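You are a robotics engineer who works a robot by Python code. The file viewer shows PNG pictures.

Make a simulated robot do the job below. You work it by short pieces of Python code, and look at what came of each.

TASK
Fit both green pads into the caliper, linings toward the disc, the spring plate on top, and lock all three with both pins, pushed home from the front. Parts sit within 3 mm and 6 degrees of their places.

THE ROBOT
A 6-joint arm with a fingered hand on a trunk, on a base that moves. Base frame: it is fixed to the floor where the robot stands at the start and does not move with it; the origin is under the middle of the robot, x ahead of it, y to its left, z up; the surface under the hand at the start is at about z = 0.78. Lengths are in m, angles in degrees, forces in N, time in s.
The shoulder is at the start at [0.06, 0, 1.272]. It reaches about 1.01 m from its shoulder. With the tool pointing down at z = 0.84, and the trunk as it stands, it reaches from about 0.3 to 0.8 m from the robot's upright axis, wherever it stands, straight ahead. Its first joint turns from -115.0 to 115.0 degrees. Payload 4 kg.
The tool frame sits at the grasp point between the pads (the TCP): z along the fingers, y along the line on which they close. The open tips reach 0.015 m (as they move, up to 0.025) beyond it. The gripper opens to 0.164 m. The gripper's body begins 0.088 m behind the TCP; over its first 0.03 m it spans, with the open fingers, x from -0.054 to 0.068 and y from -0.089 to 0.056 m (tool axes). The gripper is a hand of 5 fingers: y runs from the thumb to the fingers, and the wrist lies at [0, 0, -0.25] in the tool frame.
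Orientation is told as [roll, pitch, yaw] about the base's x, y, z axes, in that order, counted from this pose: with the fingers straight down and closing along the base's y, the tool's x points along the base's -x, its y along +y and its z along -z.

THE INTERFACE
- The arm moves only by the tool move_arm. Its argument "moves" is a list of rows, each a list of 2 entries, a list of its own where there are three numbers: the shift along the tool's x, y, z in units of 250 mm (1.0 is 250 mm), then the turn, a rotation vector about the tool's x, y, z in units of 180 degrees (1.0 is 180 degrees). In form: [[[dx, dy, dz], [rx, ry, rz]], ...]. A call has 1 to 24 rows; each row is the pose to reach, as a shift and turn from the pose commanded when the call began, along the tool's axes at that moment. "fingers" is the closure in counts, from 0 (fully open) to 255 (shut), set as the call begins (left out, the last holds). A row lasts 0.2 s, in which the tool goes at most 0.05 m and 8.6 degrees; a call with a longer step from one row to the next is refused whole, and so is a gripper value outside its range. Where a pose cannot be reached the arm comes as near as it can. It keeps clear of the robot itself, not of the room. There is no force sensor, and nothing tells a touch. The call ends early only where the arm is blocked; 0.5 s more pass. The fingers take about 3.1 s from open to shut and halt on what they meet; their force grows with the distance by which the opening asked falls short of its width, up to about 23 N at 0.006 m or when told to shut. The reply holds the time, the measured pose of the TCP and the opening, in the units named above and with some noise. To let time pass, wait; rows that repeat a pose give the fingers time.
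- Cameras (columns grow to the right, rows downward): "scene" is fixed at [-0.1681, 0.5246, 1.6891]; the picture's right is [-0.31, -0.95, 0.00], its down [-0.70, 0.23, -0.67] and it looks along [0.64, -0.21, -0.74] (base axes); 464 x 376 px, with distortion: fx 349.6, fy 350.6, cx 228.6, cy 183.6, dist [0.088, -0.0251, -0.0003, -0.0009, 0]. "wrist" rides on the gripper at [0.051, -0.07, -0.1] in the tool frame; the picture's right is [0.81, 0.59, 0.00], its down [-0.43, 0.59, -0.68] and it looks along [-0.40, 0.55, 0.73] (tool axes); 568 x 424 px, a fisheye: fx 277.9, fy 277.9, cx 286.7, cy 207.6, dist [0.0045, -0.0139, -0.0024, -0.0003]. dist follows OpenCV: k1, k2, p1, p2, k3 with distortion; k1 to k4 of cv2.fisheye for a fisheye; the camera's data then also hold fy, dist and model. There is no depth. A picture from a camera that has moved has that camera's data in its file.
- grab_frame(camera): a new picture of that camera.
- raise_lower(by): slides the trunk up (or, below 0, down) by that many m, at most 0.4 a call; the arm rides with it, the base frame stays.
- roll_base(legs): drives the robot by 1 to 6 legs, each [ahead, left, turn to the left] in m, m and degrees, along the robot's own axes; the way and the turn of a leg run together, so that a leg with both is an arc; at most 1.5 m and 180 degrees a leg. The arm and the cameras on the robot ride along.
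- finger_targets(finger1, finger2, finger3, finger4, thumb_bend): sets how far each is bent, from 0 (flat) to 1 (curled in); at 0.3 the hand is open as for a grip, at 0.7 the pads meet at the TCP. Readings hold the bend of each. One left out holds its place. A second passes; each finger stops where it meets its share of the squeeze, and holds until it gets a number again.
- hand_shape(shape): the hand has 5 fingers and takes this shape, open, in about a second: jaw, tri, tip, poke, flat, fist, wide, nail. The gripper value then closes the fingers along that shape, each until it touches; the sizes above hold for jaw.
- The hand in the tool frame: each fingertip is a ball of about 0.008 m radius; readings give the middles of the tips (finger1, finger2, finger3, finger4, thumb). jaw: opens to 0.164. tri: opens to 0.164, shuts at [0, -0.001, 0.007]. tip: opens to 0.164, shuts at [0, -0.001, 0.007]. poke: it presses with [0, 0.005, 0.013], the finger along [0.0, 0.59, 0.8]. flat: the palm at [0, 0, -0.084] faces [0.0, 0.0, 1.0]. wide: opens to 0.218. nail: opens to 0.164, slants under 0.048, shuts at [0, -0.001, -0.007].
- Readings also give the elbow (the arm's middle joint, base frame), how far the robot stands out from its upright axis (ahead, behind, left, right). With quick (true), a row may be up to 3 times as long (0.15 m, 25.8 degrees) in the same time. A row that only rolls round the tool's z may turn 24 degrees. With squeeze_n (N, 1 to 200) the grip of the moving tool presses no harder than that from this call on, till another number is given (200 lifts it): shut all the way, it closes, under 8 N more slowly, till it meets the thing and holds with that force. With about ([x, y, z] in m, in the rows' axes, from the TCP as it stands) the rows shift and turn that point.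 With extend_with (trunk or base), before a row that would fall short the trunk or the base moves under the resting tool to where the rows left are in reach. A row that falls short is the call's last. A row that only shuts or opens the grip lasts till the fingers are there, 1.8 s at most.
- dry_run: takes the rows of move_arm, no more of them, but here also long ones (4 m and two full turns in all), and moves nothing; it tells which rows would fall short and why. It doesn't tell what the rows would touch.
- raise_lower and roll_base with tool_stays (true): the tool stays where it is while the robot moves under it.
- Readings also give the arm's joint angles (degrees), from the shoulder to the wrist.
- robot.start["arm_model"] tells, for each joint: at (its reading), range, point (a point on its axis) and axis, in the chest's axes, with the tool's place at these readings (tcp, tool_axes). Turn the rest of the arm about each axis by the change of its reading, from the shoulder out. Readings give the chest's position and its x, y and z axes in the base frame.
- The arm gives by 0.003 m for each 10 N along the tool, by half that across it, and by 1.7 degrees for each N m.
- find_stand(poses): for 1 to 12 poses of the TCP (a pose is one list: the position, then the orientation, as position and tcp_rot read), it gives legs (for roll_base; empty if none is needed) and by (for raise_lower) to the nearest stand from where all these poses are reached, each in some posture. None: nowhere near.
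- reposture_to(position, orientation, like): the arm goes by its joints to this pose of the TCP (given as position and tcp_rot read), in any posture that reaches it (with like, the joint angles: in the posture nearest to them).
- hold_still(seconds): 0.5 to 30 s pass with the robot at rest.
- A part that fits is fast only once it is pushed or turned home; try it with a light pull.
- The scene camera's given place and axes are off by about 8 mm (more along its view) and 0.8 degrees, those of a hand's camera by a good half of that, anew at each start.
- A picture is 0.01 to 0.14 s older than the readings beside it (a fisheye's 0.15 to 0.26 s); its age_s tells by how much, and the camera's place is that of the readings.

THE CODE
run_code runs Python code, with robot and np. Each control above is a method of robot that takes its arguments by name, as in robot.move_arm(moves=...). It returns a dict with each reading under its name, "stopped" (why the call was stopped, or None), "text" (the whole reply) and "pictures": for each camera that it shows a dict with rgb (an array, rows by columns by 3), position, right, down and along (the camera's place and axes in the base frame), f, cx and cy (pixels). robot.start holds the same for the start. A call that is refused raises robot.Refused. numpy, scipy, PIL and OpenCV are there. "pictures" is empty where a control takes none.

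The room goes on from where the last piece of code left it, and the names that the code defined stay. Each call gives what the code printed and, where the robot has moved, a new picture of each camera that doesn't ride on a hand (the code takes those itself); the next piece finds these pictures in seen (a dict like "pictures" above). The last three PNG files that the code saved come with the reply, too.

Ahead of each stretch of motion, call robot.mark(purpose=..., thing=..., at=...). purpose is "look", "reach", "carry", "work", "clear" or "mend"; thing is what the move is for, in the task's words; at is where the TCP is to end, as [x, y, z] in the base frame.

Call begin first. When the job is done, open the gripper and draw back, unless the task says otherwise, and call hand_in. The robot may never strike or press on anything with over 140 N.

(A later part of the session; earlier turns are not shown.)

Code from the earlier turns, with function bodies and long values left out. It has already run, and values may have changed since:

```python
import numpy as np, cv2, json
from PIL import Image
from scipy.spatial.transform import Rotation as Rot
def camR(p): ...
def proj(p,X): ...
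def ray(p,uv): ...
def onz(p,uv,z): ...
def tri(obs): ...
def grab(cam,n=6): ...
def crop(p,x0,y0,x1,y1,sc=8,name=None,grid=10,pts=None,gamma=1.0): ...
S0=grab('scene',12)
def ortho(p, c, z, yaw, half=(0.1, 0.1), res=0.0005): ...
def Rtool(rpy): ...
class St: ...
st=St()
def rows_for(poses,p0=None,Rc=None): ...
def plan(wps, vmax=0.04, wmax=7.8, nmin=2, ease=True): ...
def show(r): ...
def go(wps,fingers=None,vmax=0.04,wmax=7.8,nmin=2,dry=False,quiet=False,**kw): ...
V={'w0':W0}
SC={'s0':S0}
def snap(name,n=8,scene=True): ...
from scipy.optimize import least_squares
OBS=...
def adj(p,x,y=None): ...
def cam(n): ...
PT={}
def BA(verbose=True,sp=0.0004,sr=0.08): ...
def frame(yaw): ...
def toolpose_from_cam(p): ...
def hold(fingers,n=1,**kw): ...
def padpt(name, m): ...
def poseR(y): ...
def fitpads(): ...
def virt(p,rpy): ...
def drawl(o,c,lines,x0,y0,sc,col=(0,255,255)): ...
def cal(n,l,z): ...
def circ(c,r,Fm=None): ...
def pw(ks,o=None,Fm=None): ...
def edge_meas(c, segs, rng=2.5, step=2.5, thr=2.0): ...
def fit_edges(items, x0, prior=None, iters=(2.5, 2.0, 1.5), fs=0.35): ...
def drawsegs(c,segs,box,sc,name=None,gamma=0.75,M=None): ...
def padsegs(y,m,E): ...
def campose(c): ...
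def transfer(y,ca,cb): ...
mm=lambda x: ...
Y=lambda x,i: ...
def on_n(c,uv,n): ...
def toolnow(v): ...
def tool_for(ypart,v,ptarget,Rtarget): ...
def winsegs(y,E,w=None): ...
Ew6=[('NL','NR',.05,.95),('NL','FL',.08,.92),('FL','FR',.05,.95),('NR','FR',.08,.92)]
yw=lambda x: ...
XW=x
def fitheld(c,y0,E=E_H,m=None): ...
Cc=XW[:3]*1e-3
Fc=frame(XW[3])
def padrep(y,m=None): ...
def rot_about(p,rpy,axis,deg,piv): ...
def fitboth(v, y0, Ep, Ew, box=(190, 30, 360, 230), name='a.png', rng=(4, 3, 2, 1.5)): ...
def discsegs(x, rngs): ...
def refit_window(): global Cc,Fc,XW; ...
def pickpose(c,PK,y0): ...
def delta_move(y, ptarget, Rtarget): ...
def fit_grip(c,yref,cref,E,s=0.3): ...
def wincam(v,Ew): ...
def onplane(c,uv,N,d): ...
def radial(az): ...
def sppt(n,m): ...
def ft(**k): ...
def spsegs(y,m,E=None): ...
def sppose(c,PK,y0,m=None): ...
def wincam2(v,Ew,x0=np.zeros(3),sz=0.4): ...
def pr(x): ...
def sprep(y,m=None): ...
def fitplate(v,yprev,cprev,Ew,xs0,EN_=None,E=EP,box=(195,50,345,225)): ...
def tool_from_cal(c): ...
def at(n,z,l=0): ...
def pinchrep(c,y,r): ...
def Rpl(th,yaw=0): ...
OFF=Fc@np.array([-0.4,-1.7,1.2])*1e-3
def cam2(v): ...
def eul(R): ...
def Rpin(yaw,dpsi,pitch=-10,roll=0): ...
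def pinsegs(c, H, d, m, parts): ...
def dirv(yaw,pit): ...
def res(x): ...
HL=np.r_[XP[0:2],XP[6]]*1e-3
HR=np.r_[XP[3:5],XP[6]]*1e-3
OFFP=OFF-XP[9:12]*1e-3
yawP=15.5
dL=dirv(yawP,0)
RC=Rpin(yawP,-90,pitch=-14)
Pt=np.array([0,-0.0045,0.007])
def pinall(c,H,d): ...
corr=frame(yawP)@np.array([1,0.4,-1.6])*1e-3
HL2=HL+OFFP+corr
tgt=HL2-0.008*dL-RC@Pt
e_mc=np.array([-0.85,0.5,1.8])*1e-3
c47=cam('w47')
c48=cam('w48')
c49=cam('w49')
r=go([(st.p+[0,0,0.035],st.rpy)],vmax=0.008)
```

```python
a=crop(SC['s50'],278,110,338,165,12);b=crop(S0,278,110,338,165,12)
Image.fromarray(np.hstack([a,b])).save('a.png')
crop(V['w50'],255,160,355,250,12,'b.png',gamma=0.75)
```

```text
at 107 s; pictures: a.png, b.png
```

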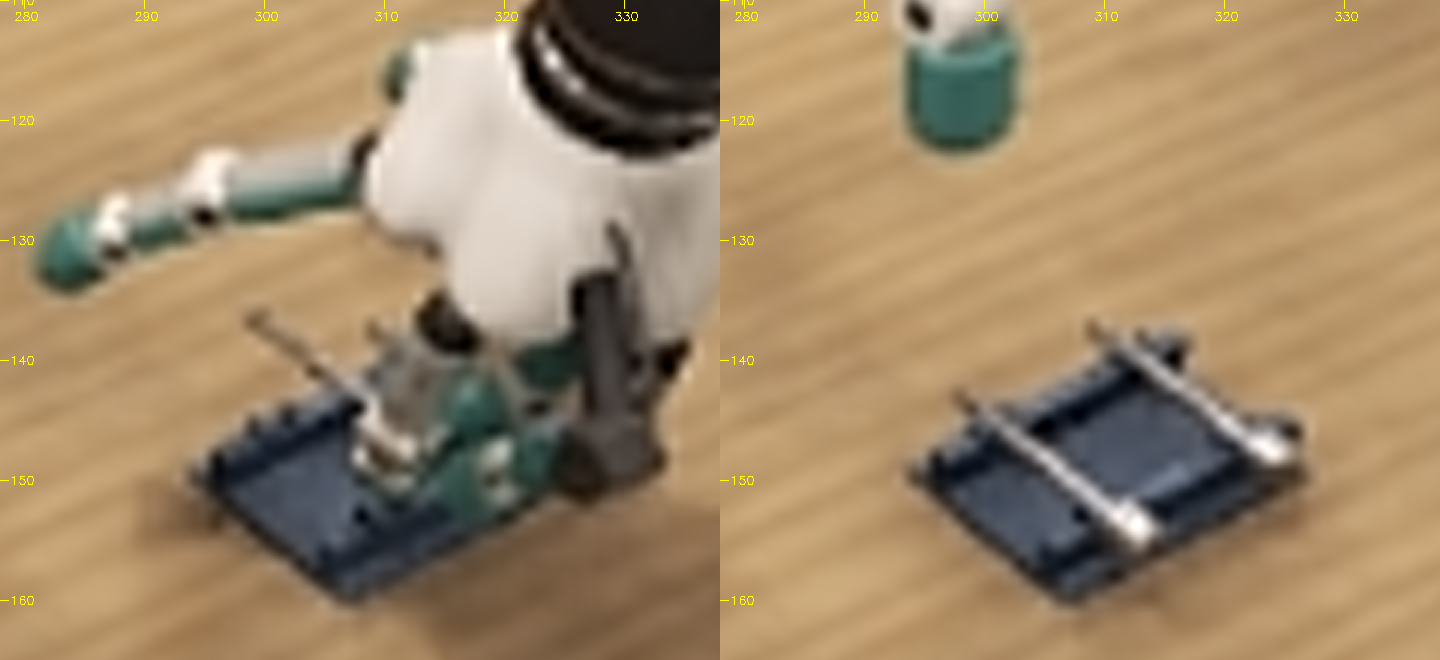

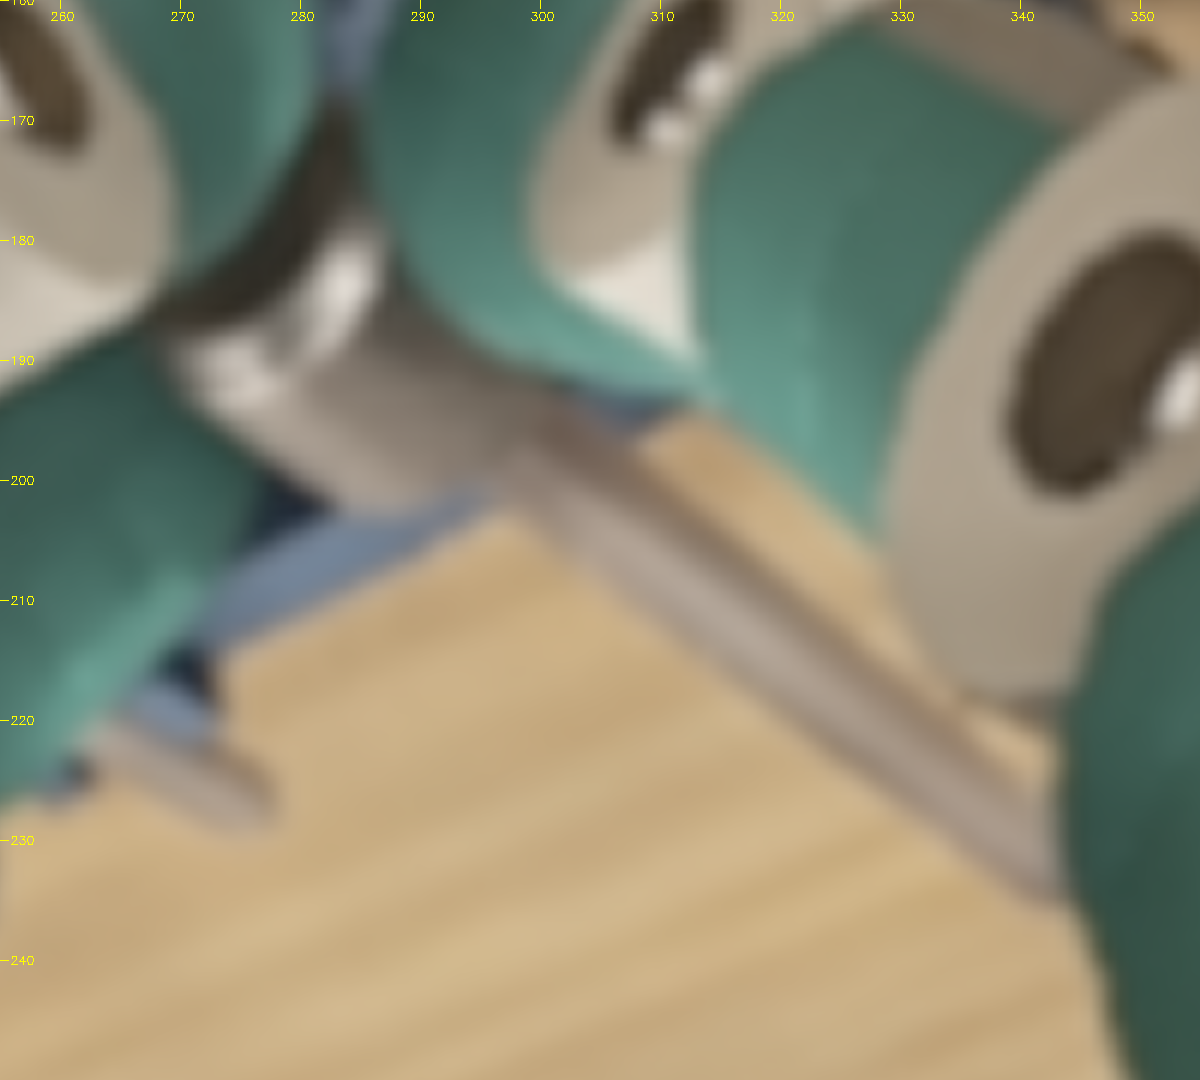

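```python
c50=cam('w50');cs=cam('s50')
def Hd(x,H0,yaw0): return H0+frame(yaw0)@np.array(x[:3])*1e-3,dirv(yaw0+x[3],x[4])
# the pin in the rack, in the three close views
PP_=[('s',1,12,60),('s',-1,12,60)]
for v,c in(('w47',c47),('w48',c48),('w49',c49)):
    x,sd,e,M=fit_edges([(c,lambda x:pinsegs(c,*Hd([0,x[0],0,x[1],0],HL2,yawP),[x[2],7],PP_))],[0,0,3],iters=(3,2.5,2));print(v,x.round(2),round(e,2))
lift=toolnow('w50')[0]-toolnow('w49')[0];print(lift*1e3)
T0=HL2+dL*0.069
for nm,D in dict(lift=[0,0,0],down6=[0,0,-6],left3=[0,3,0]).items():
    T=T0+lift+frame(yawP)@np.array(D)*1e-3
    print(nm,'scene tip',(proj(cs,T-OFFP)[0]-proj(cs,T0-OFFP)[0]+[298,143]).round(2),'wrist tip',proj(c50,T)[0].round(1))
print('wrist tip in w48',proj(c48,T0).round(1))
x,sd,e,M=fit_edges([(c50,lambda x:pinsegs(c50,*Hd([0,x[0],0,0,x[1]],HL2+lift,yawP),[x[2],7],[('s',1,14,55),('s',-1,14,55)]))],[0.5,-4,3],iters=(4,3,2));print('pure pitch',x.round(2),round(e,2))
SCx=grab('scene',40);a=crop(SCx,292,130,312,150,30);b=crop(SC['s44'],292,137,312,157,30);Image.fromarray(np.hstack([a,b])).save('a.png')
```

```text
w47 [ 0.49 -0.04  2.9 ] 0.17
w48 [ 0.47 -0.26  2.99] 0.18
w49 [ 0.41 -1.85  3.13] 0.15
[ 1.28020271 -0.12497313 34.37718454]
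lift scene tip [299.13 135.61] wrist tip [346.4 238.3]
down6 scene tip [298.91 136.88] wrist tip [344.3 231. ]
left3 scene tip [298.51 135.92] wrist tip [350.2 236.6]
wrist tip in w48 [[346.7 238.6]]
pure pitch [ 1.34 -1.27  2.79] 0.08
at 107 s; pictures: a.png
```

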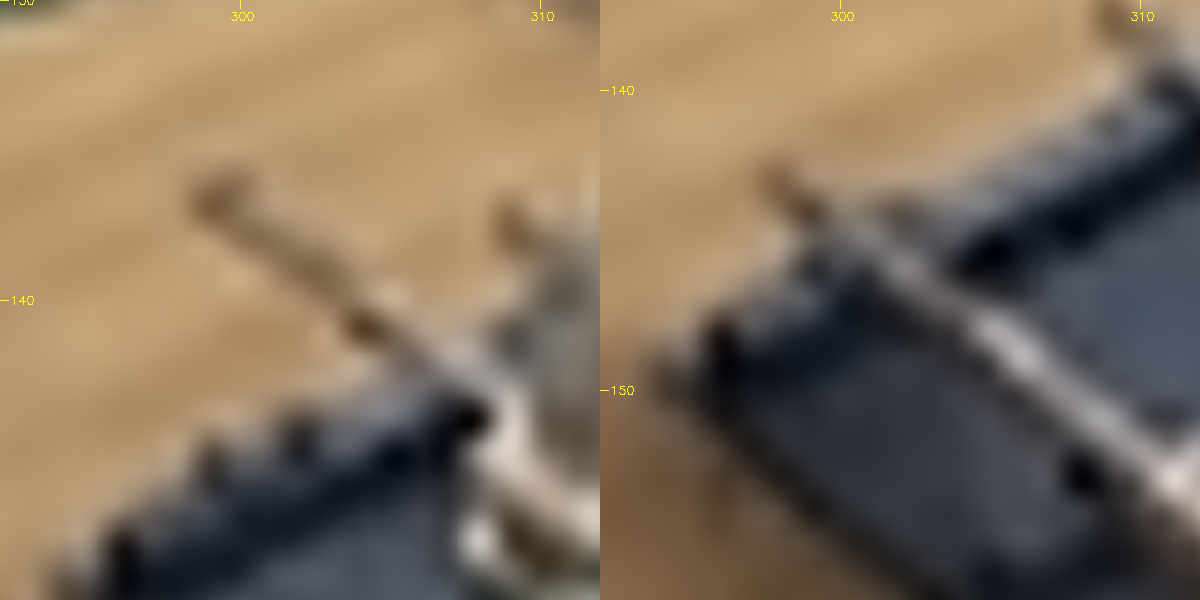

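```python
PINM=[2.95,7,14,69.3]
Hh,dh=Hd([0.8,0.47,-1.5,-0.26,-1.6],HL2+lift,yawP)
def pin_in_cam(c,H,d):
    pc,Rc=campose(c);return Rc.T@(H-pc),Rc.T@d
def pin_from_cam(c,hd):
    pc,Rc=campose(c);return pc+Rc@hd[0],Rc@hd[1]
PINC=pin_in_cam(c50,Hh,dh)
def align(a,b):
    v=np.cross(a,b);s=np.linalg.norm(v);return Rot.from_rotvec(v/max(s,1e-12)*np.arctan2(s,a@b)).as_matrix()
def pin_move(H,d,Ht,dt):
    D=align(d,dt);return Ht+D@(st.p-H),eul(D@st.R)
HOLE={'L':np.array([-34.1,20.8,-12.7]),'R':np.array([-34.1,-20.8,-12.7])}
def Hfor(side,gap,dl=0,dz=0): # head underside with the tip `gap` mm before the face
    h=HOLE[side];return cal(h[0]-gap-PINM[3],h[1]+dl,h[2]+dz)
pT,eT=pin_move(Hh,dh,Hfor('L',28,0,3)+OFF,Fc[:,0]);print(pT,eT)
W=[([0.605,-0.02,0.95],eT),(pT+Fc@np.array([-25,-90,12])*1e-3,eT),(pT+Fc@np.array([-15,-10,6])*1e-3,eT),(pT,eT)]
go(W,dry=True)
r=go(W,vmax=0.03);print(r['fingertips'])
p=snap('51',14);c51=cam2('w51')
H,d=pin_from_cam(c51,PINC)
o=drawsegs(c51,pinall(c51,H,d)+winsegs(yw(XW),Ew6),(200,150,400,370),5.5);drawl(o,c51,[circ(cal(*HOLE[k]),.004) for k in'LR'],200,150,5.5);Image.fromarray(o).save('a.png')
crop(p,0,0,568,424,2.4,'b.png',grid=40)
```

```text
[0.5747021  0.18957933 1.00572422] [ 15.59993851  -0.01408384 -74.38898628]
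every row is in reach
fingertips at the last pose, as now bent (base frame): [[0.571, 0.202, 0.997], [0.64, 0.278, 1.04], [0.678, 0.147, 1.042], [0.578, 0.178, 0.996], [0.56, 0.186, 0.995]]
{'t': 110.6, 'position': [0.5748, 0.1893, 1.0063], 'tcp_rot': [15.5, -0.1, -74.7], 'grip_width': 0.0053, 'stopped': None, 'joint angles': [-8.0, 27.8, 0.0, 119.1, 6.2, 17.7, -13.1], 'chest position': [0.0025, 0.1099, 1.2715]}
meas-cmd mm [ 0.1 -0.3  0.6]
[[0.011, -0.0027, 0.0092], [0.0662, 0.0921, -0.0095], [-0.0699, 0.0946, -0.0096], [-0.0132, -0.0027, 0.0101], [-0.0003, -0.0179, 0.0065]]
at 111 s; pictures: scene, a.png, b.png
```

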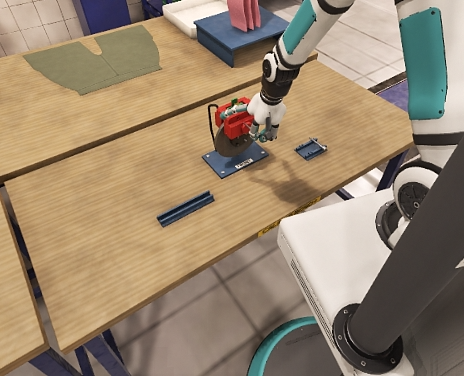

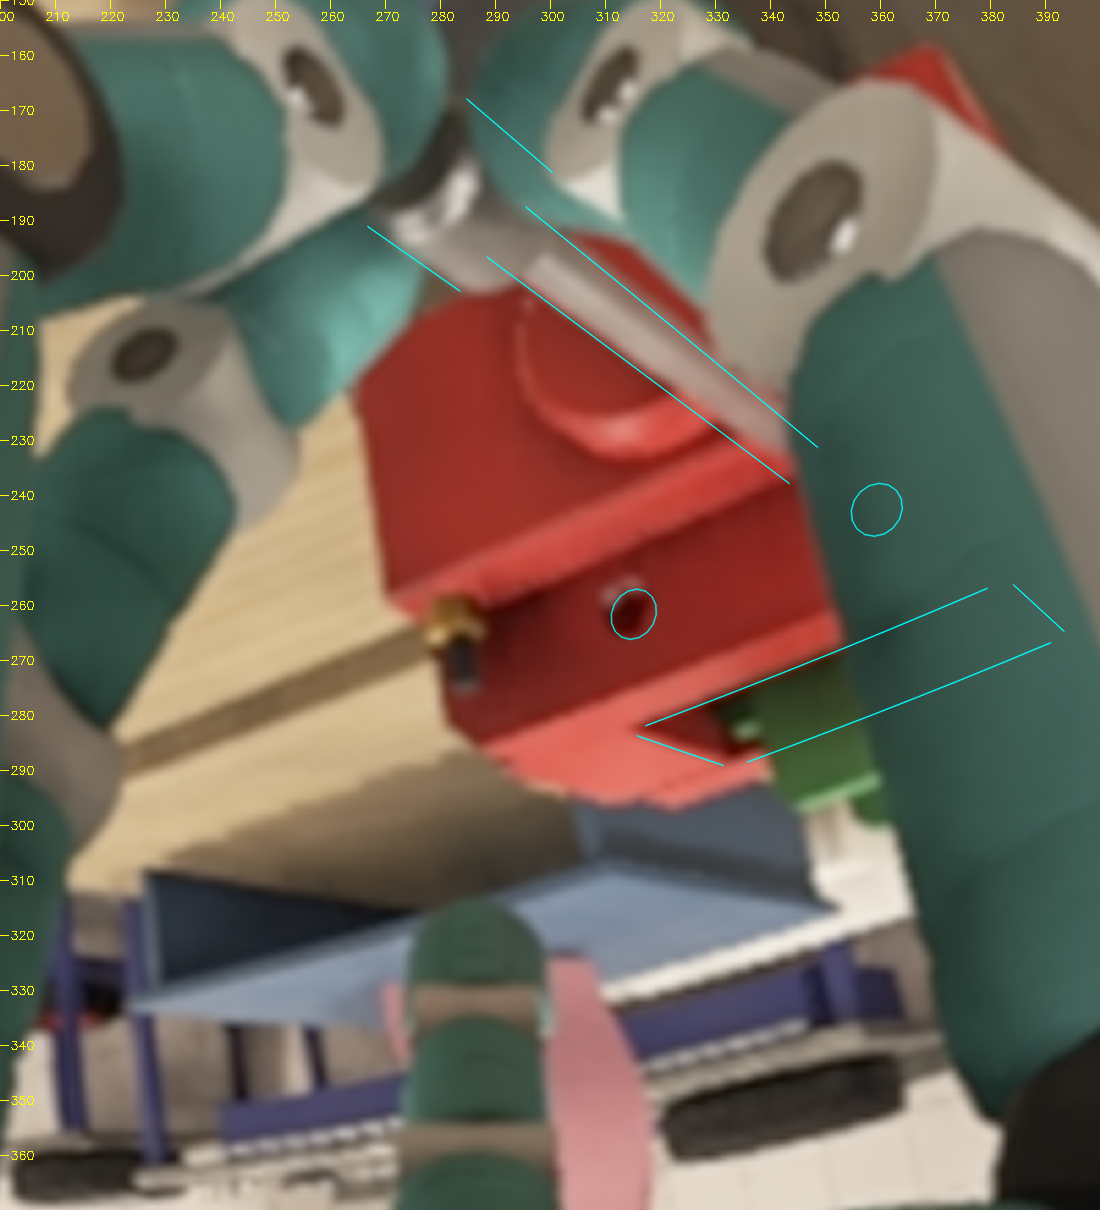

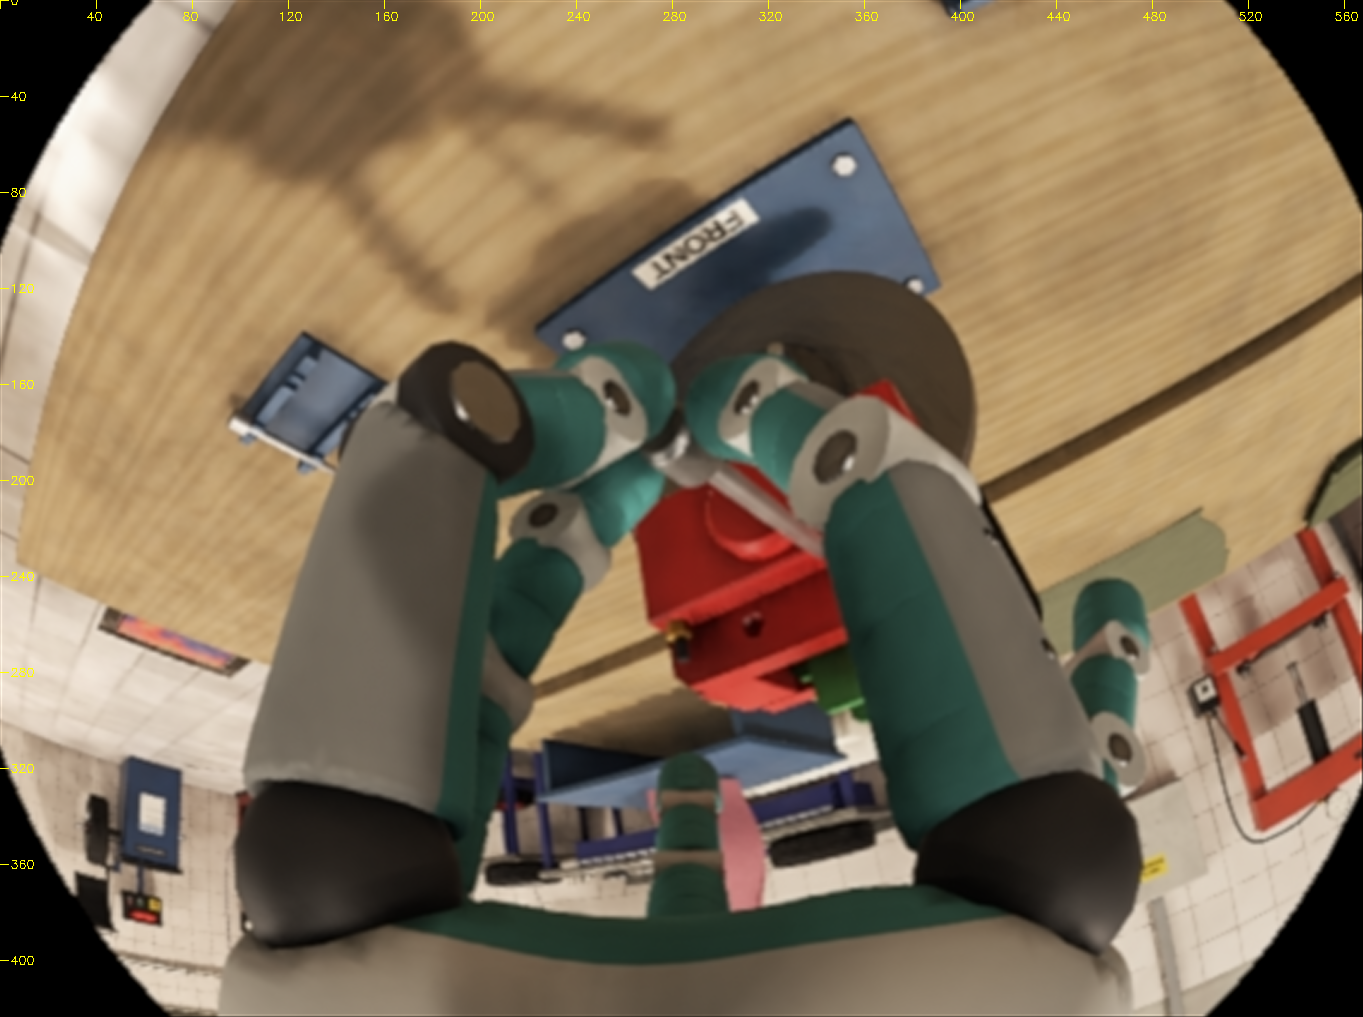

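```python
import inspect
snap('52',n=16)
c=cam2('w52')
H,d=pin_from_cam(c,PINC)
def tocal(X): return (Fc.T@(np.array(X)-Cc))*1000
print(tocal(H),Fc.T@d,tocal(H+d*0.0693))
Image.fromarray(np.clip(V['w52']['rgb'],0,255).astype(np.uint8)).resize((1136,848),Image.LANCZOS).save('a.png')
o=drawsegs(c,pinall(c,H,d),(260,170,380,290),9,'b.png')
crop(c,260,170,380,290,9,'c.png',gamma=0.7)
for k in BA.keys() if hasattr(BA,'keys') else []: print(k)
print(PT.keys() if hasattr(PT,'keys') else PT)
```

```text
[-132.25528986   20.60402856   -9.66661858] [ 0.99999856  0.0009026  -0.0014362 ] [-62.95538956  20.66657886  -9.76614738]
dict_keys(['boltL', 'boltR', 'boltFL', 'corner', 'cornerFL', 'winNL', 'winFL', 'holeL', 'tab1', 'tab2', 'rackR', 'rackL', 'pinLtip', 'pinRtip', 'l1R', 'l1L', 'l2R', 'l2L', 'h1R', 'h1L', 'h2L', 'sh1L', 'sh2L', 'winNR', 'winFR', 'holeR', 'headL', 'headR', 'rwNf', 'rwNb', 'rwFf', 'rwFb', 'spTop', 'spFR', 'spNR'])
at 111 s; pictures: a.png, b.png, c.png
```

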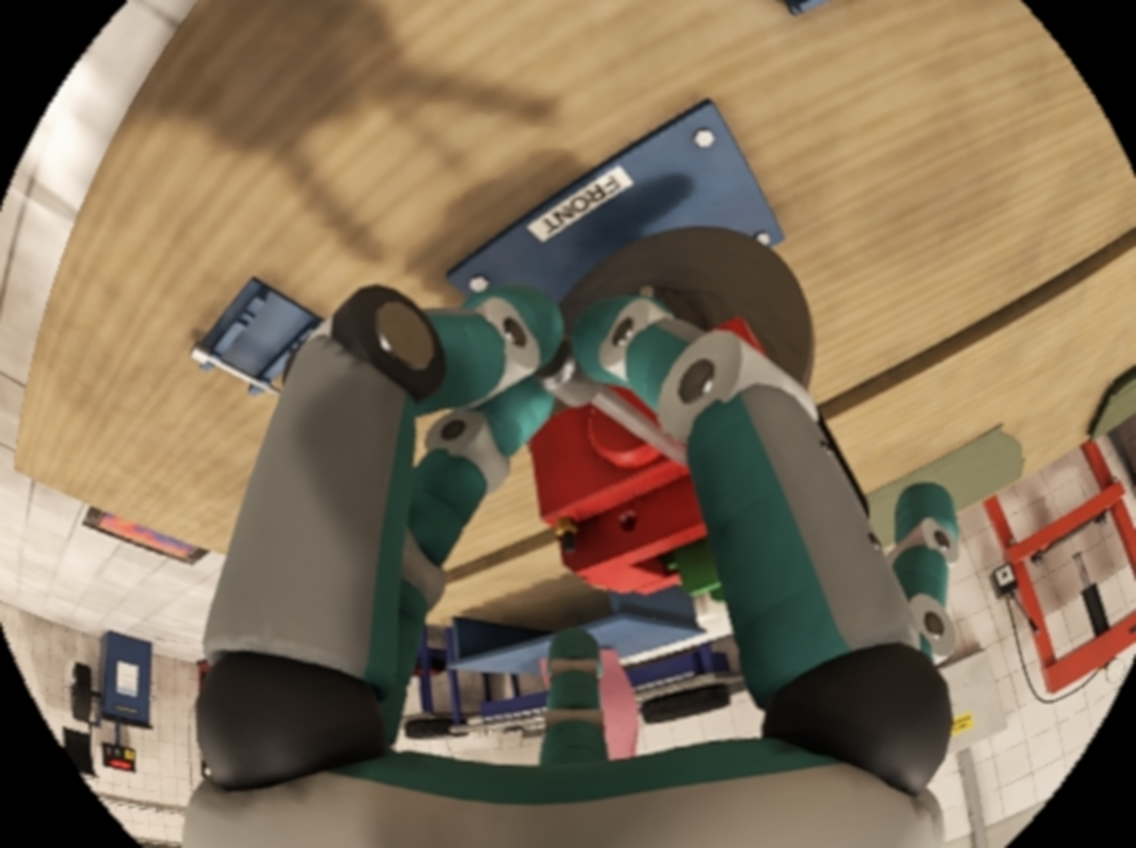

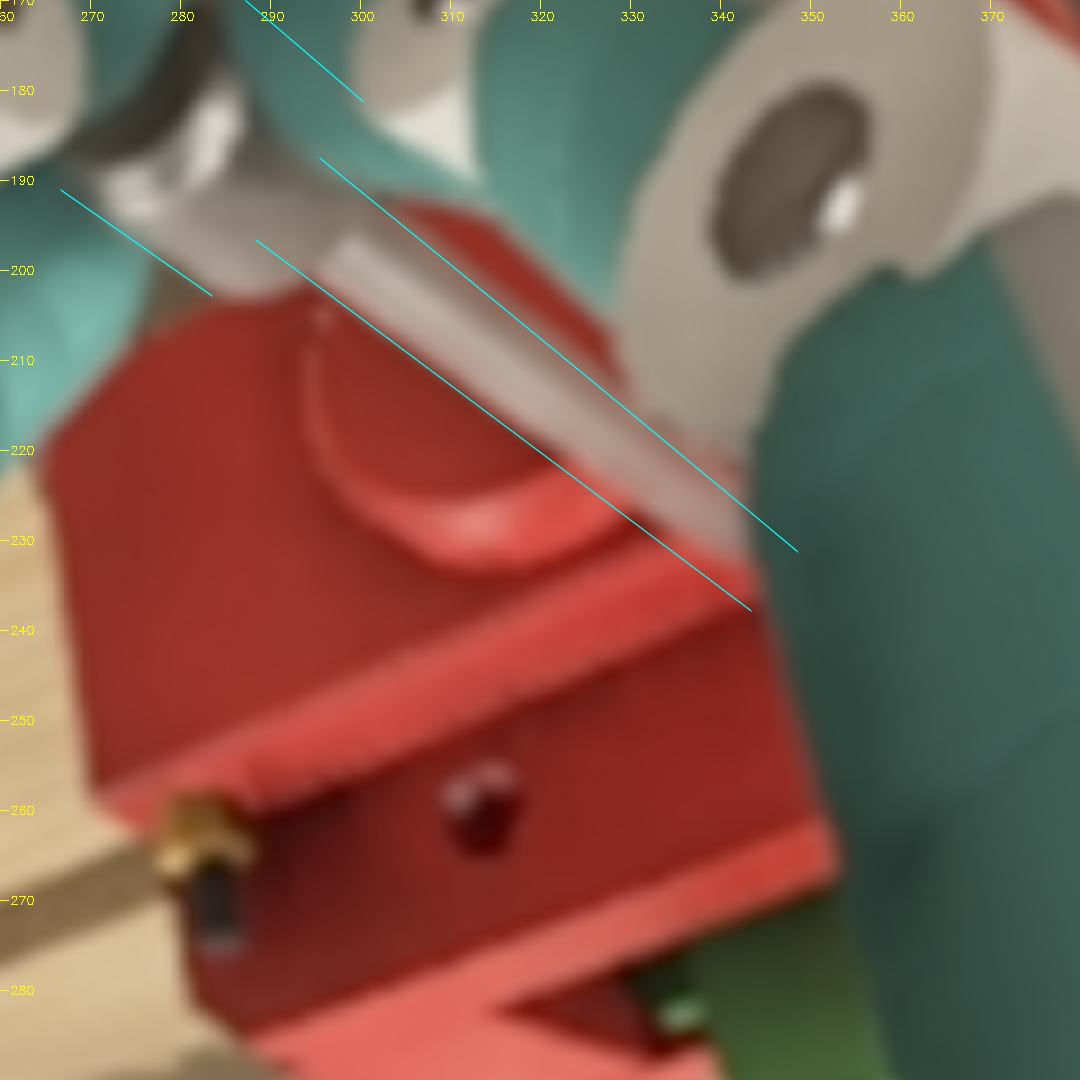

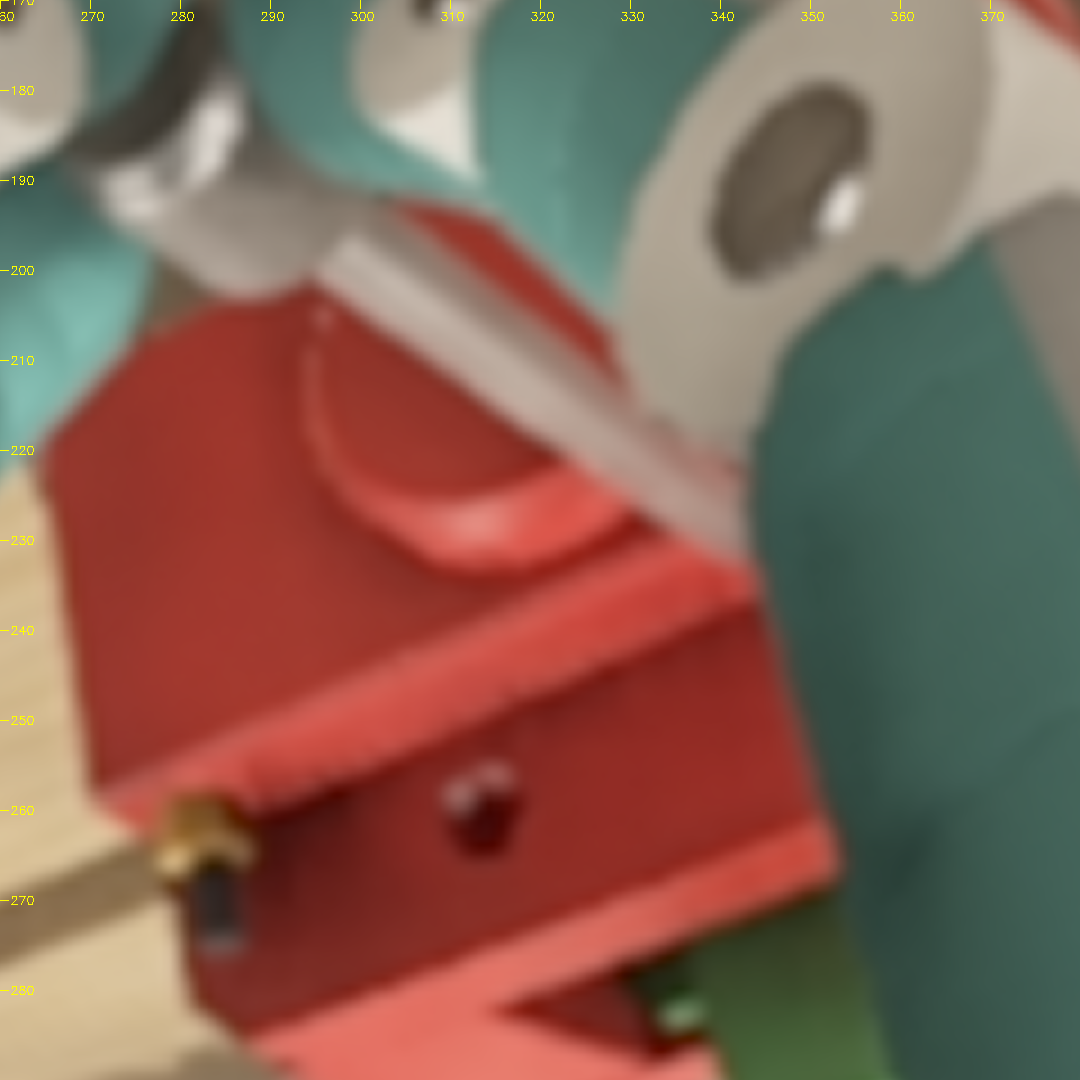

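```python
for k,v in PT.items(): 
    print(k,np.round(tocal(v),1),proj(c,np.array([v]))[0].round(1))
print(campose(c)[0], tocal(campose(c)[0]))
print({k:list(v.keys()) if hasattr(v,'keys') else v for k,v in list(OBS.items())[:3]} if hasattr(OBS,'items') else OBS[:5])
ims=[crop(c,x-15,y-15,x+15,y+15,12,pts=[proj(c,np.array([PT[k]]))[0]],gamma=0.8,grid=5) for k,(x,y) in [('boltL',(352,69)),('boltR',(239,142)),('boltFL',(381,119)),('holeR',(314,260))]]
Image.fromarray(np.vstack([np.hstack(ims[:2]),np.hstack(ims[2:])])).save('a.png')
```

```text
boltL [ -38.5   87.9 -212.5] [352.5  68.8]
boltR [ -37.9  -88.7 -211.2] [239.4 142.6]
boltFL [  62.6   88.1 -212.5] [381.1 119.8]
corner [ -54.5  103.9 -219. ] [356.2  50.4]
cornerFL [  77.7  104.6 -216.7] [392.7 119.3]
winNL [-19.4  33.    0. ] [383.  255.4]
winFL [19.4 33.2 -0.2] [394.1 265.2]
holeL [-34.1  20.6 -13.4] [358.9 241.9]
tab1 [ -95.5  317.5 -134.7] [529.2 -13.5]
tab2 [ -95.8  221.3 -133.3] [472.9   5.7]
rackR [-122.   174.4 -222.5] [381.3 -23.1]
rackL [-124.   364.2 -222.6] [493.4 -59.1]
pinLtip [ -79.5 -222.3 -204.7] [157.2 179.8]
pinRtip [ -78.  -278.4 -204.6] [139.7 197.1]
l1R [-108.8  286.1 -173. ] [486.1 -31. ]
l1L [-110.1  344.3 -170.4] [516.6 -37.6]
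l2R [-107.5  191.  -176.4] [420.7  -8.2]
l2L [-108.5  252.1 -173.7] [465.2 -24.7]
h1R [-100.1  295.6 -163.2] [499.2 -23.2]
h1L [-105.3  332.1 -151.4] [523.6 -27.8]
h2L [ -99.   242.3 -165.6] [466.1 -12.9]
sh1L [-103.3  323.6 -147.1] [522.8 -24.2]
sh2L [ -98.6  232.5 -156.4] [465.3  -7.5]
winNR [-19.2 -33.   -0.1] [314.4 282.9]
winFR [ 19.2 -33.2   0.3] [332.7 289.8]
holeR [-34.1 -21.  -12.6] [315.  261.8]
headL [-155.7 -222.6 -202.3] [114.8 157.3]
headR [-155.2 -277.4 -201.1] [ 99.6 177.8]
rwNf [-113.3  174.3 -205.5] [391.7 -13.6]
rwNb [-107.7  174.4 -205.4] [393.9  -9.4]
rwFf [ -91.5  173.8 -206.7] [398.6   2.5]
rwFb [ -86.   174.1 -206.5] [400.6   6.4]
spTop [-253.   587.5 -196.1] [530.2 -93.1]
spFR [-250.8  552.8 -225. ] [ 514.3 -105.2]
spNR [-277.4  562.8 -224. ] [ 507.  -110.7]
[0.46886542 0.21607142 1.08194902] [-233.89862703   71.58705353   75.73978252]
{'boltL': ['s0', 'w0', 'w1', 'w2', 'w3', 'w23'], 'boltR': ['s0', 'w0', 'w11', 'w12', 'w17', 'w23', 'w20'], 'boltFL': ['s0', 'w1', 'w6', 'w7', 'w12', 'w17']}
at 111 s; pictures: a.png
```

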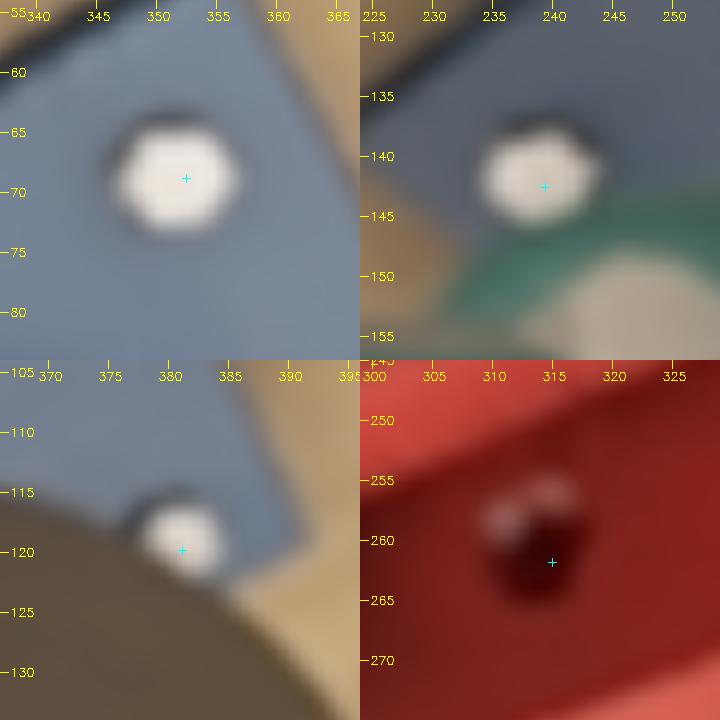

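```python
def movecam(c,x):
    q=dict(c);R=camR(c)@Rot.from_rotvec(Fc@np.radians(x[3:6])).as_matrix().T
    q['position']=np.array(c['position'])+Fc@x[:3]*1e-3;q['right'],q['down'],q['along']=R;return q
def loc(c,pts,edges=[],sp=2.0,sr=0.25,show=True):
    # pts: (X,uv,sigma); edges: (A,B,t0,t1)
    x=np.zeros(6);M=[]
    for it in range(3):
        if it and edges: M=edge_meas(movecam(c,x),edges,2.0)
        def res(x):
            q=movecam(c,x);r=[((proj(q,np.array([X]))[0]-np.array(uv))/s) for X,uv,s in pts]
            if M:
                X=np.array([edges[i][0]+(edges[i][1]-edges[i][0])*t for i,t,*_ in M]);cnt=np.array([sum(1 for b in M if b[0]==a[0]) for a in M])
                r.append(((proj(q,X)-np.array([a[2] for a in M]))*np.array([a[3] for a in M])).sum(1)/0.3/np.sqrt(cnt/2))
            r.append(x[:3]/sp);r.append(x[3:]/sr);return np.concatenate(r)
        s=least_squares(res,x,loss='soft_l1');x=s.x
    q=movecam(c,x)
    if show: print('loc',x.round(2),'sd',np.sqrt(np.diag(np.linalg.inv(s.jac.T@s.jac))).round(2),[ (proj(q,np.array([X]))[0]-uv).round(1) for X,uv,_ in pts])
    return q,M
pts=[(cal(*HOLE['R']),(313.4,260.2),0.3),(PT['boltL'],(351.7,68.8),0.4),(PT['boltR'],(238.7,141.9),0.4),(PT['boltFL'],(381.2,119.2),0.5)]
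q,M=loc(c,pts)
E=[(cal(-34.1,-52,0),cal(-34.1,12,0),0,1),(cal(-19.5,-33.15,0),cal(-19.5,5,0),0,1),(cal(-19.5,-33.15,0),cal(19.5,-33.15,0),0,1),(cal(-34.1,-40,-28),cal(-34.1,12,-28),0,1),(cal(-45,-50,-28),cal(-45,10,-28),0,1)]
o=drawsegs(q,E,(260,210,380,310),9)
drawl(o,q,[circ(cal(*HOLE['R']),0.004),circ(cal(*HOLE['L']),0.004)],260,210,9);Image.fromarray(o).save('a.png')
```

```text
loc [ 0.43  1.03  1.46 -0.13  0.05  0.06] sd [1.21 0.97 0.64 0.13 0.18 0.18] [array([0.1, 0.1]), array([-0. , -0.3]), array([ 0.2, -0. ]), array([-0.8,  0.3])]
at 111 s; pictures: a.png
```

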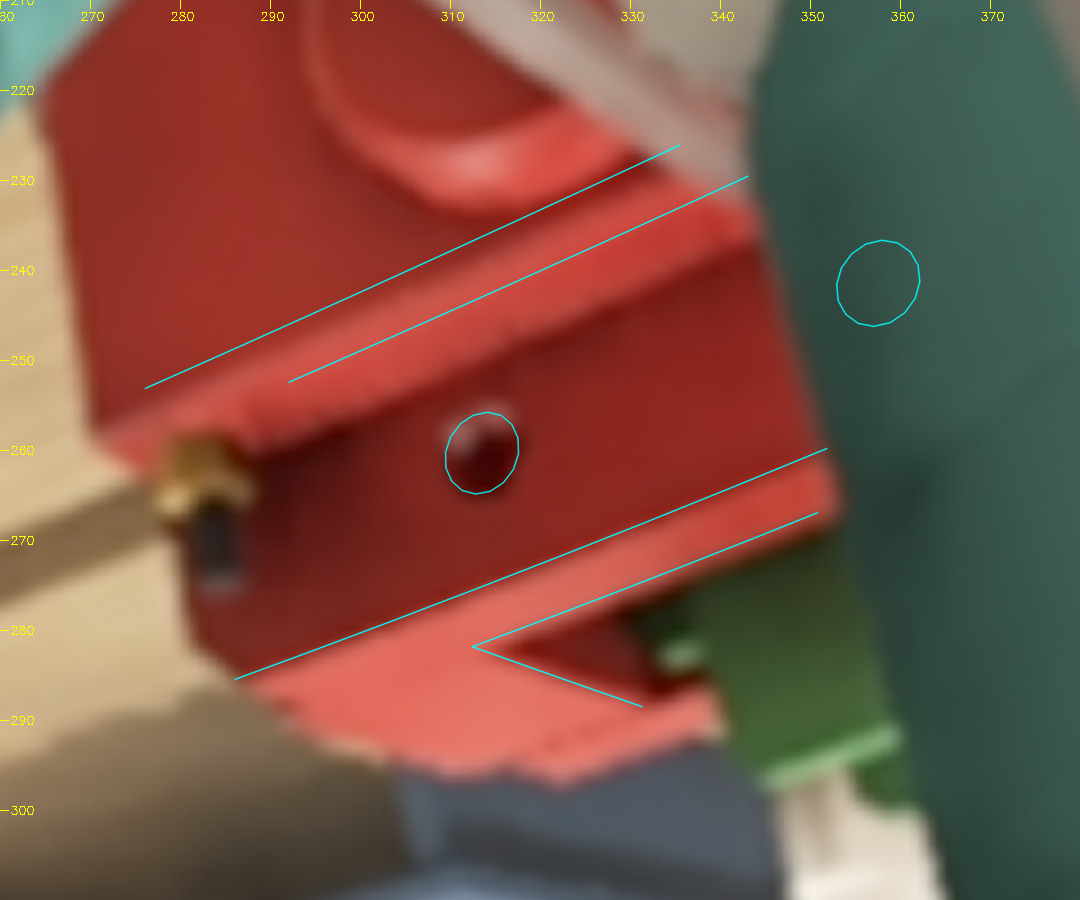

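```python
q52=q
H,d=pin_from_cam(q,PINC)
yawc=np.degrees(np.arctan2(Fc[1,0],Fc[0,0]))
def ypd(d): return np.degrees(np.arctan2(d[1],d[0])),np.degrees(np.arcsin(d[2]))
y0,p0=ypd(d);print(y0,p0,yawc,dirv(10,5))
parts=[('s',1,14,40),('s',-1,12,62),('h',-1,-9,-1)]
for nm in ['w49','w50','w51','w52']:
    if nm not in V: continue
    cc=cam2(nm);Hh,dd=pin_from_cam(cc,PINC)
    for parts in ([('s',1,14,40)],[('s',-1,12,35)],[('s',-1,35,62)],[('h',-1,-9,-1)],[('h',1,-9,-1)]):
        S=pinsegs(cc,Hh,dd,PINM,parts);m=edge_meas(cc,S,2.5)
        if m: print(nm,parts,np.round([ (a[2]-proj(cc,[S[0][0]+(S[0][1]-S[0][0])*a[1]])[0])@a[3] for a in m],1))
cs=cam('s52');u=proj(cs,[H,H+d*0.069]);print(u)
x0,y0_=int(u[0][0])-40,int(u[0][1])-45
o=drawsegs(cs,pinall(cs,H,d),(x0,y0_,x0+80,y0_+70),12,'a.png')
```

```text
15.262085941247852 -0.1323525966650074 15.15119305301051 [0.98106026 0.17298739 0.08715574]
w49 [('s', 1, 14, 40)] [ 2.   2.1 -2.2 -1.4]
w49 [('s', -1, 12, 35)] [2.  2.1]
w49 [('s', -1, 35, 62)] [-1.9 -1.8 -1.7 -1.1 -0.8 -0.6]
w49 [('h', -1, -9, -1)] [-0.6 -0.  -0.4 -0.1]
w49 [('h', 1, -9, -1)] [-1.4 -0.1]
w50 [('s', 1, 14, 40)] [-0.   0.1  0.1  0.   0.   0.1  0.1  0.2  0.3  0.4]
w50 [('s', -1, 12, 35)] [-0.3 -0.2 -0.1 -0.2 -0.2 -0.1 -0.1 -0.1 -0.1]
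w50 [('s', -1, 35, 62)] [-0.1 -0.1 -0.1 -0.3 -0.4 -0.4 -0.3 -0.3 -0.2]
w50 [('h', -1, -9, -1)] [-0.9 -0.5 -0.3 -0.6]
w50 [('h', 1, -9, -1)] [-1.  -0.1]
w51 [('s', 1, 14, 40)] [-1.2 -1.5 -1.6 -1.5  2.1  2.   2.1]
w51 [('s', -1, 12, 35)] [-0.6 -0.8 -0.9 -1.  -1.  -1.  -1.1 -1.3 -1.5]
w51 [('s', -1, 35, 62)] [-1.5 -1.6 -1.6 -1.6 -1.6 -1.9 -2.  -2. ]
w51 [('h', -1, -9, -1)] [-1.2 -0.9 -0.7 -0.7]
w51 [('h', 1, -9, -1)] [-0.1]
w52 [('s', 1, 14, 40)] [-1.2 -1.5 -1.5 -1.5  2.   2. ]
w52 [('s', -1, 12, 35)] [-0.6 -0.8 -0.9 -1.  -1.  -1.  -1.1 -1.3 -1.5]
w52 [('s', -1, 35, 62)] [-1.5 -1.6 -1.6 -1.6 -1.6 -1.9 -2.  -2. ]
w52 [('h', -1, -9, -1)] [-1.2 -0.9 -0.7 -0.7]
w52 [('h', 1, -9, -1)] [-0.1]
[[256.18096389 133.19663887]
 [242.80450166 121.45043645]]
at 111 s; pictures: a.png
```

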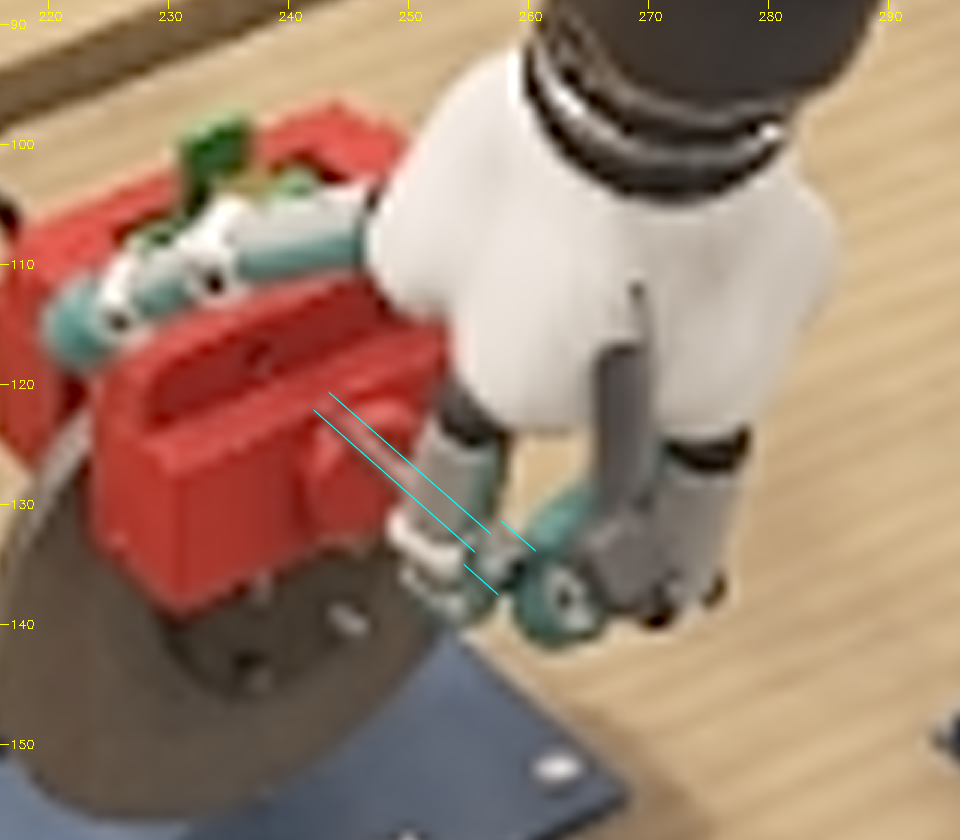

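```python
def tipoutline(c,H,d,Ls=69.3,r=2.95):
    C=H+d*(Ls-r)*1e-3;v=C-np.array(c['position']);v/=np.linalg.norm(v);u=np.cross(d,v);u/=np.linalg.norm(u);w=np.cross(v,u)
    if w@d<0:w=-w
    return [H+u*r*1e-3]+[C+(u*np.cos(t)+w*np.sin(t))*r*1e-3 for t in np.linspace(0,np.pi,13)]+[H-u*r*1e-3]
ims=[]
for nm in ['w49','w50','w52']:
    cc=cam2(nm);Hh,dd=pin_from_cam(cc,PINC)
    o=crop(cc,325,212,355,245,14,gamma=0.8,grid=5);ims.append(o.copy())
Image.fromarray(np.hstack(ims)).save('a.png')
H0,d0=pin_from_cam(q52,PINC)
parts=[('s',1,14,26),('s',-1,12,62),('h',-1,-9,-1)]
res={}
for nm,pr in [('droop',[0.01,0.05,1,0.05,5]),('swing',[0.01,0.5,0.05,5,0.05])]:
    f=lambda x:(H0+Fc@x[:3]*1e-3,dirv(y0+x[3],p0+x[4]))
    x,sd,e,M=fit_edges([(q52,lambda x:pinsegs(q52,*f(x),PINM,parts))],[0,0,-0.3,0,-1.5] if nm=='droop' else [0,0,0,1,0],prior=lambda x:x/np.array(pr)*0.3)
    Hh,dd=f(x);res[nm]=(Hh,dd);print(nm,x.round(2),e,tocal(Hh).round(1),tocal(Hh+dd*0.0693).round(1))
o=crop(q52,325,212,355,245,28,gamma=0.8,grid=5)
for nm,col in [('droop',(0,255,255)),('swing',(255,255,0))]:
    P=proj(q52,np.array(tipoutline(q52,*res[nm])));P=((P-[325,212])*28).astype(np.int32);cv2.polylines(o,[P],False,col,1)
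Image.fromarray(o).save('b.png')
```

```text
droop [-0.    0.01 -0.71  0.   -1.55] 0.20249769319623784 [-131.8   21.5   -8.9] [-62.6  21.7 -10.9]
swing [-0.    0.45 -0.    1.07  0.  ] 0.14749143018933503 [-131.8   22.    -8.2] [-62.6  23.4  -8.3]
at 111 s; pictures: a.png, b.png
```

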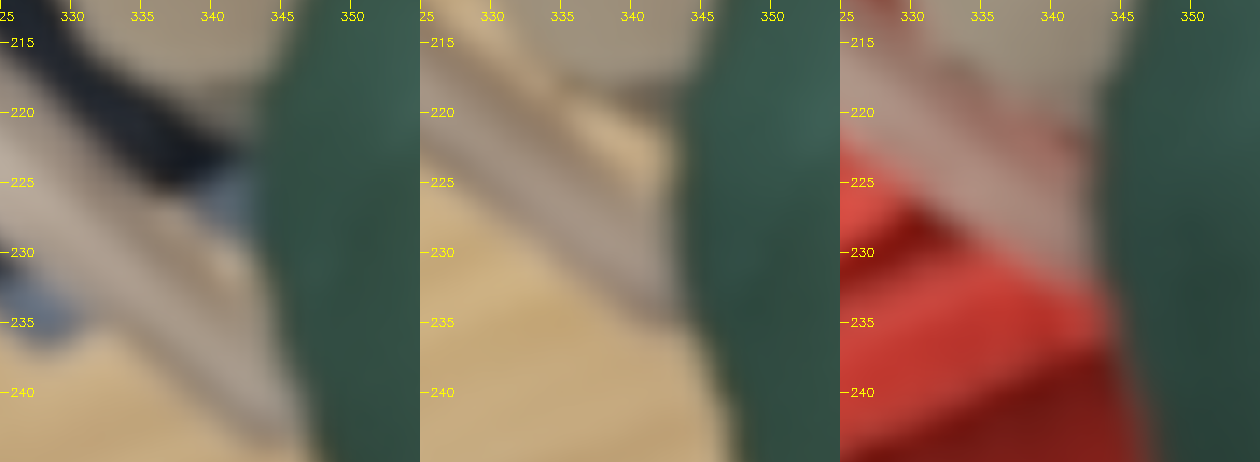

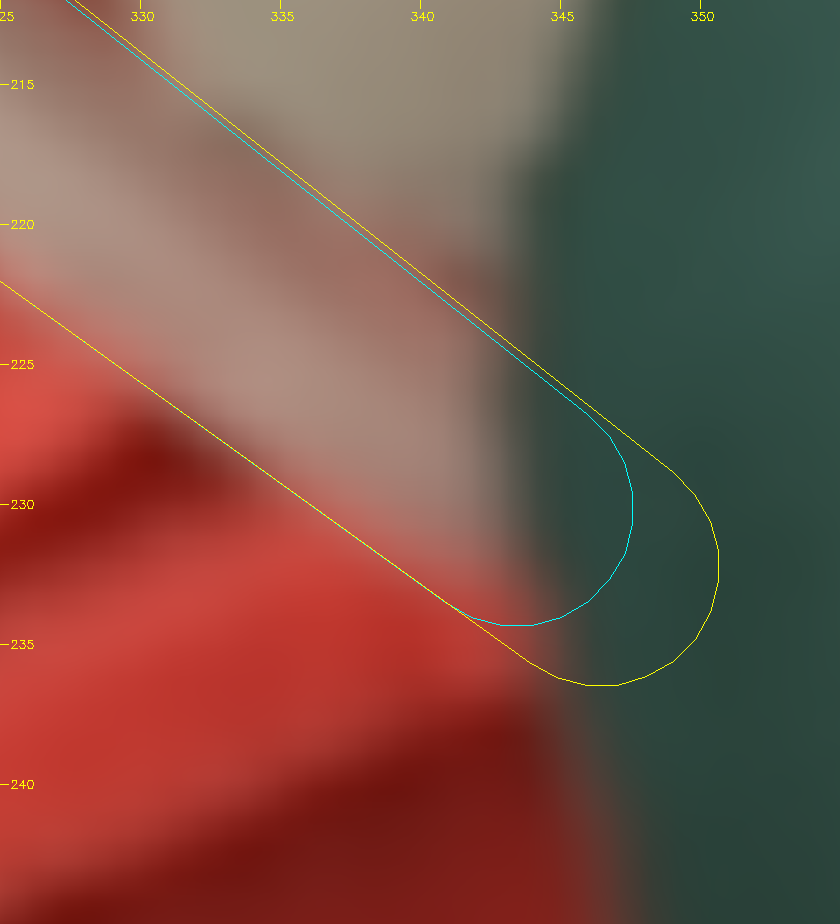

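```python
ims=[]
for nm,fn,lo,hi in [('w50',lambda a:a@[0.3,0.59,0.11],120,185),('w52',lambda a:a@[0.3,0.59,0.11],70,160),('w52',lambda a:a[...,1],50,150)]:
    cc=dict(cam2(nm));g=fn(cc['rgb']);cc['rgb']=np.repeat(((g-lo)/(hi-lo)*255)[...,None],3,2)
    o=crop(cc,328,218,350,242,19,grid=2);ims.append(o.copy())
Image.fromarray(np.hstack(ims)).save('a.png')
np.set_printoptions(linewidth=200)
print(np.arange(332,347));print(V['w52']['rgb'][226:238,332:347,1].round().astype(int))
print((V['w50']['rgb'][228:240,332:347]@[0.3,0.59,0.11]).round().astype(int))
```

```text
[332 333 334 335 336 337 338 339 340 341 342 343 344 345 346]
[[ 99 113 121 122 120 118 115 110 105  99  83  65  53  52  54]
 [ 69  92 108 115 117 117 115 114 110 103  87  68  55  52  54]
 [ 37  58  80  98 108 111 112 112 111 106  92  72  56  52  53]
 [ 22  35  55  77  92 101 105 107 107 104  93  74  56  51  52]
 [ 28  35  46  60  74  86  94  98  99  98  89  73  56  50  52]
 [ 40  42  47  53  60  69  78  85  89  89  84  71  55  50  51]
 [ 48  49  50  51  52  53  59  66  72  76  75  65  53  49  50]
 [ 51  50  48  46  45  44  44  47  52  59  61  57  53  49  50]
 [ 49  46  42  40  39  39  37  36  39  45  48  50  51  50  49]
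 [ 42  40  38  37  38  37  35  33  34  40  44  46  48  49  48]
 [ 38  36  36  36  38  37  35  32  32  37  40  41  43  47  48]
 [ 37  36  36  37  39  38  36  32  28  27  27  26  32  41  46]]
[[133 129 129 130 133 134 133 130 129 125 109  83  56  47  48]
 [147 140 133 128 130 133 134 134 131 126 111  84  57  47  48]
 [159 153 143 131 127 129 132 133 133 129 113  86  58  47  48]
 [165 164 155 141 131 127 125 128 130 129 117  91  60  48  48]
 [167 166 161 152 142 132 125 122 123 123 115  93  63  48  48]
 [164 162 160 155 150 142 132 123 117 115 110  93  68  51  48]
 [158 156 155 154 152 149 143 132 120 111 106  93  72  53  47]
 [155 153 153 153 153 153 152 145 134 123 115 103  84  59  47]
 [155 154 154 154 154 155 155 153 149 143 137 130 111  76  53]
 [155 155 156 156 156 157 156 155 154 152 151 147 130  96  64]
 [157 158 158 158 158 157 156 155 155 154 154 153 141 113  74]
 [160 159 159 158 158 157 156 156 156 156 156 155 148 125  84]]
at 111 s; pictures: a.png
```

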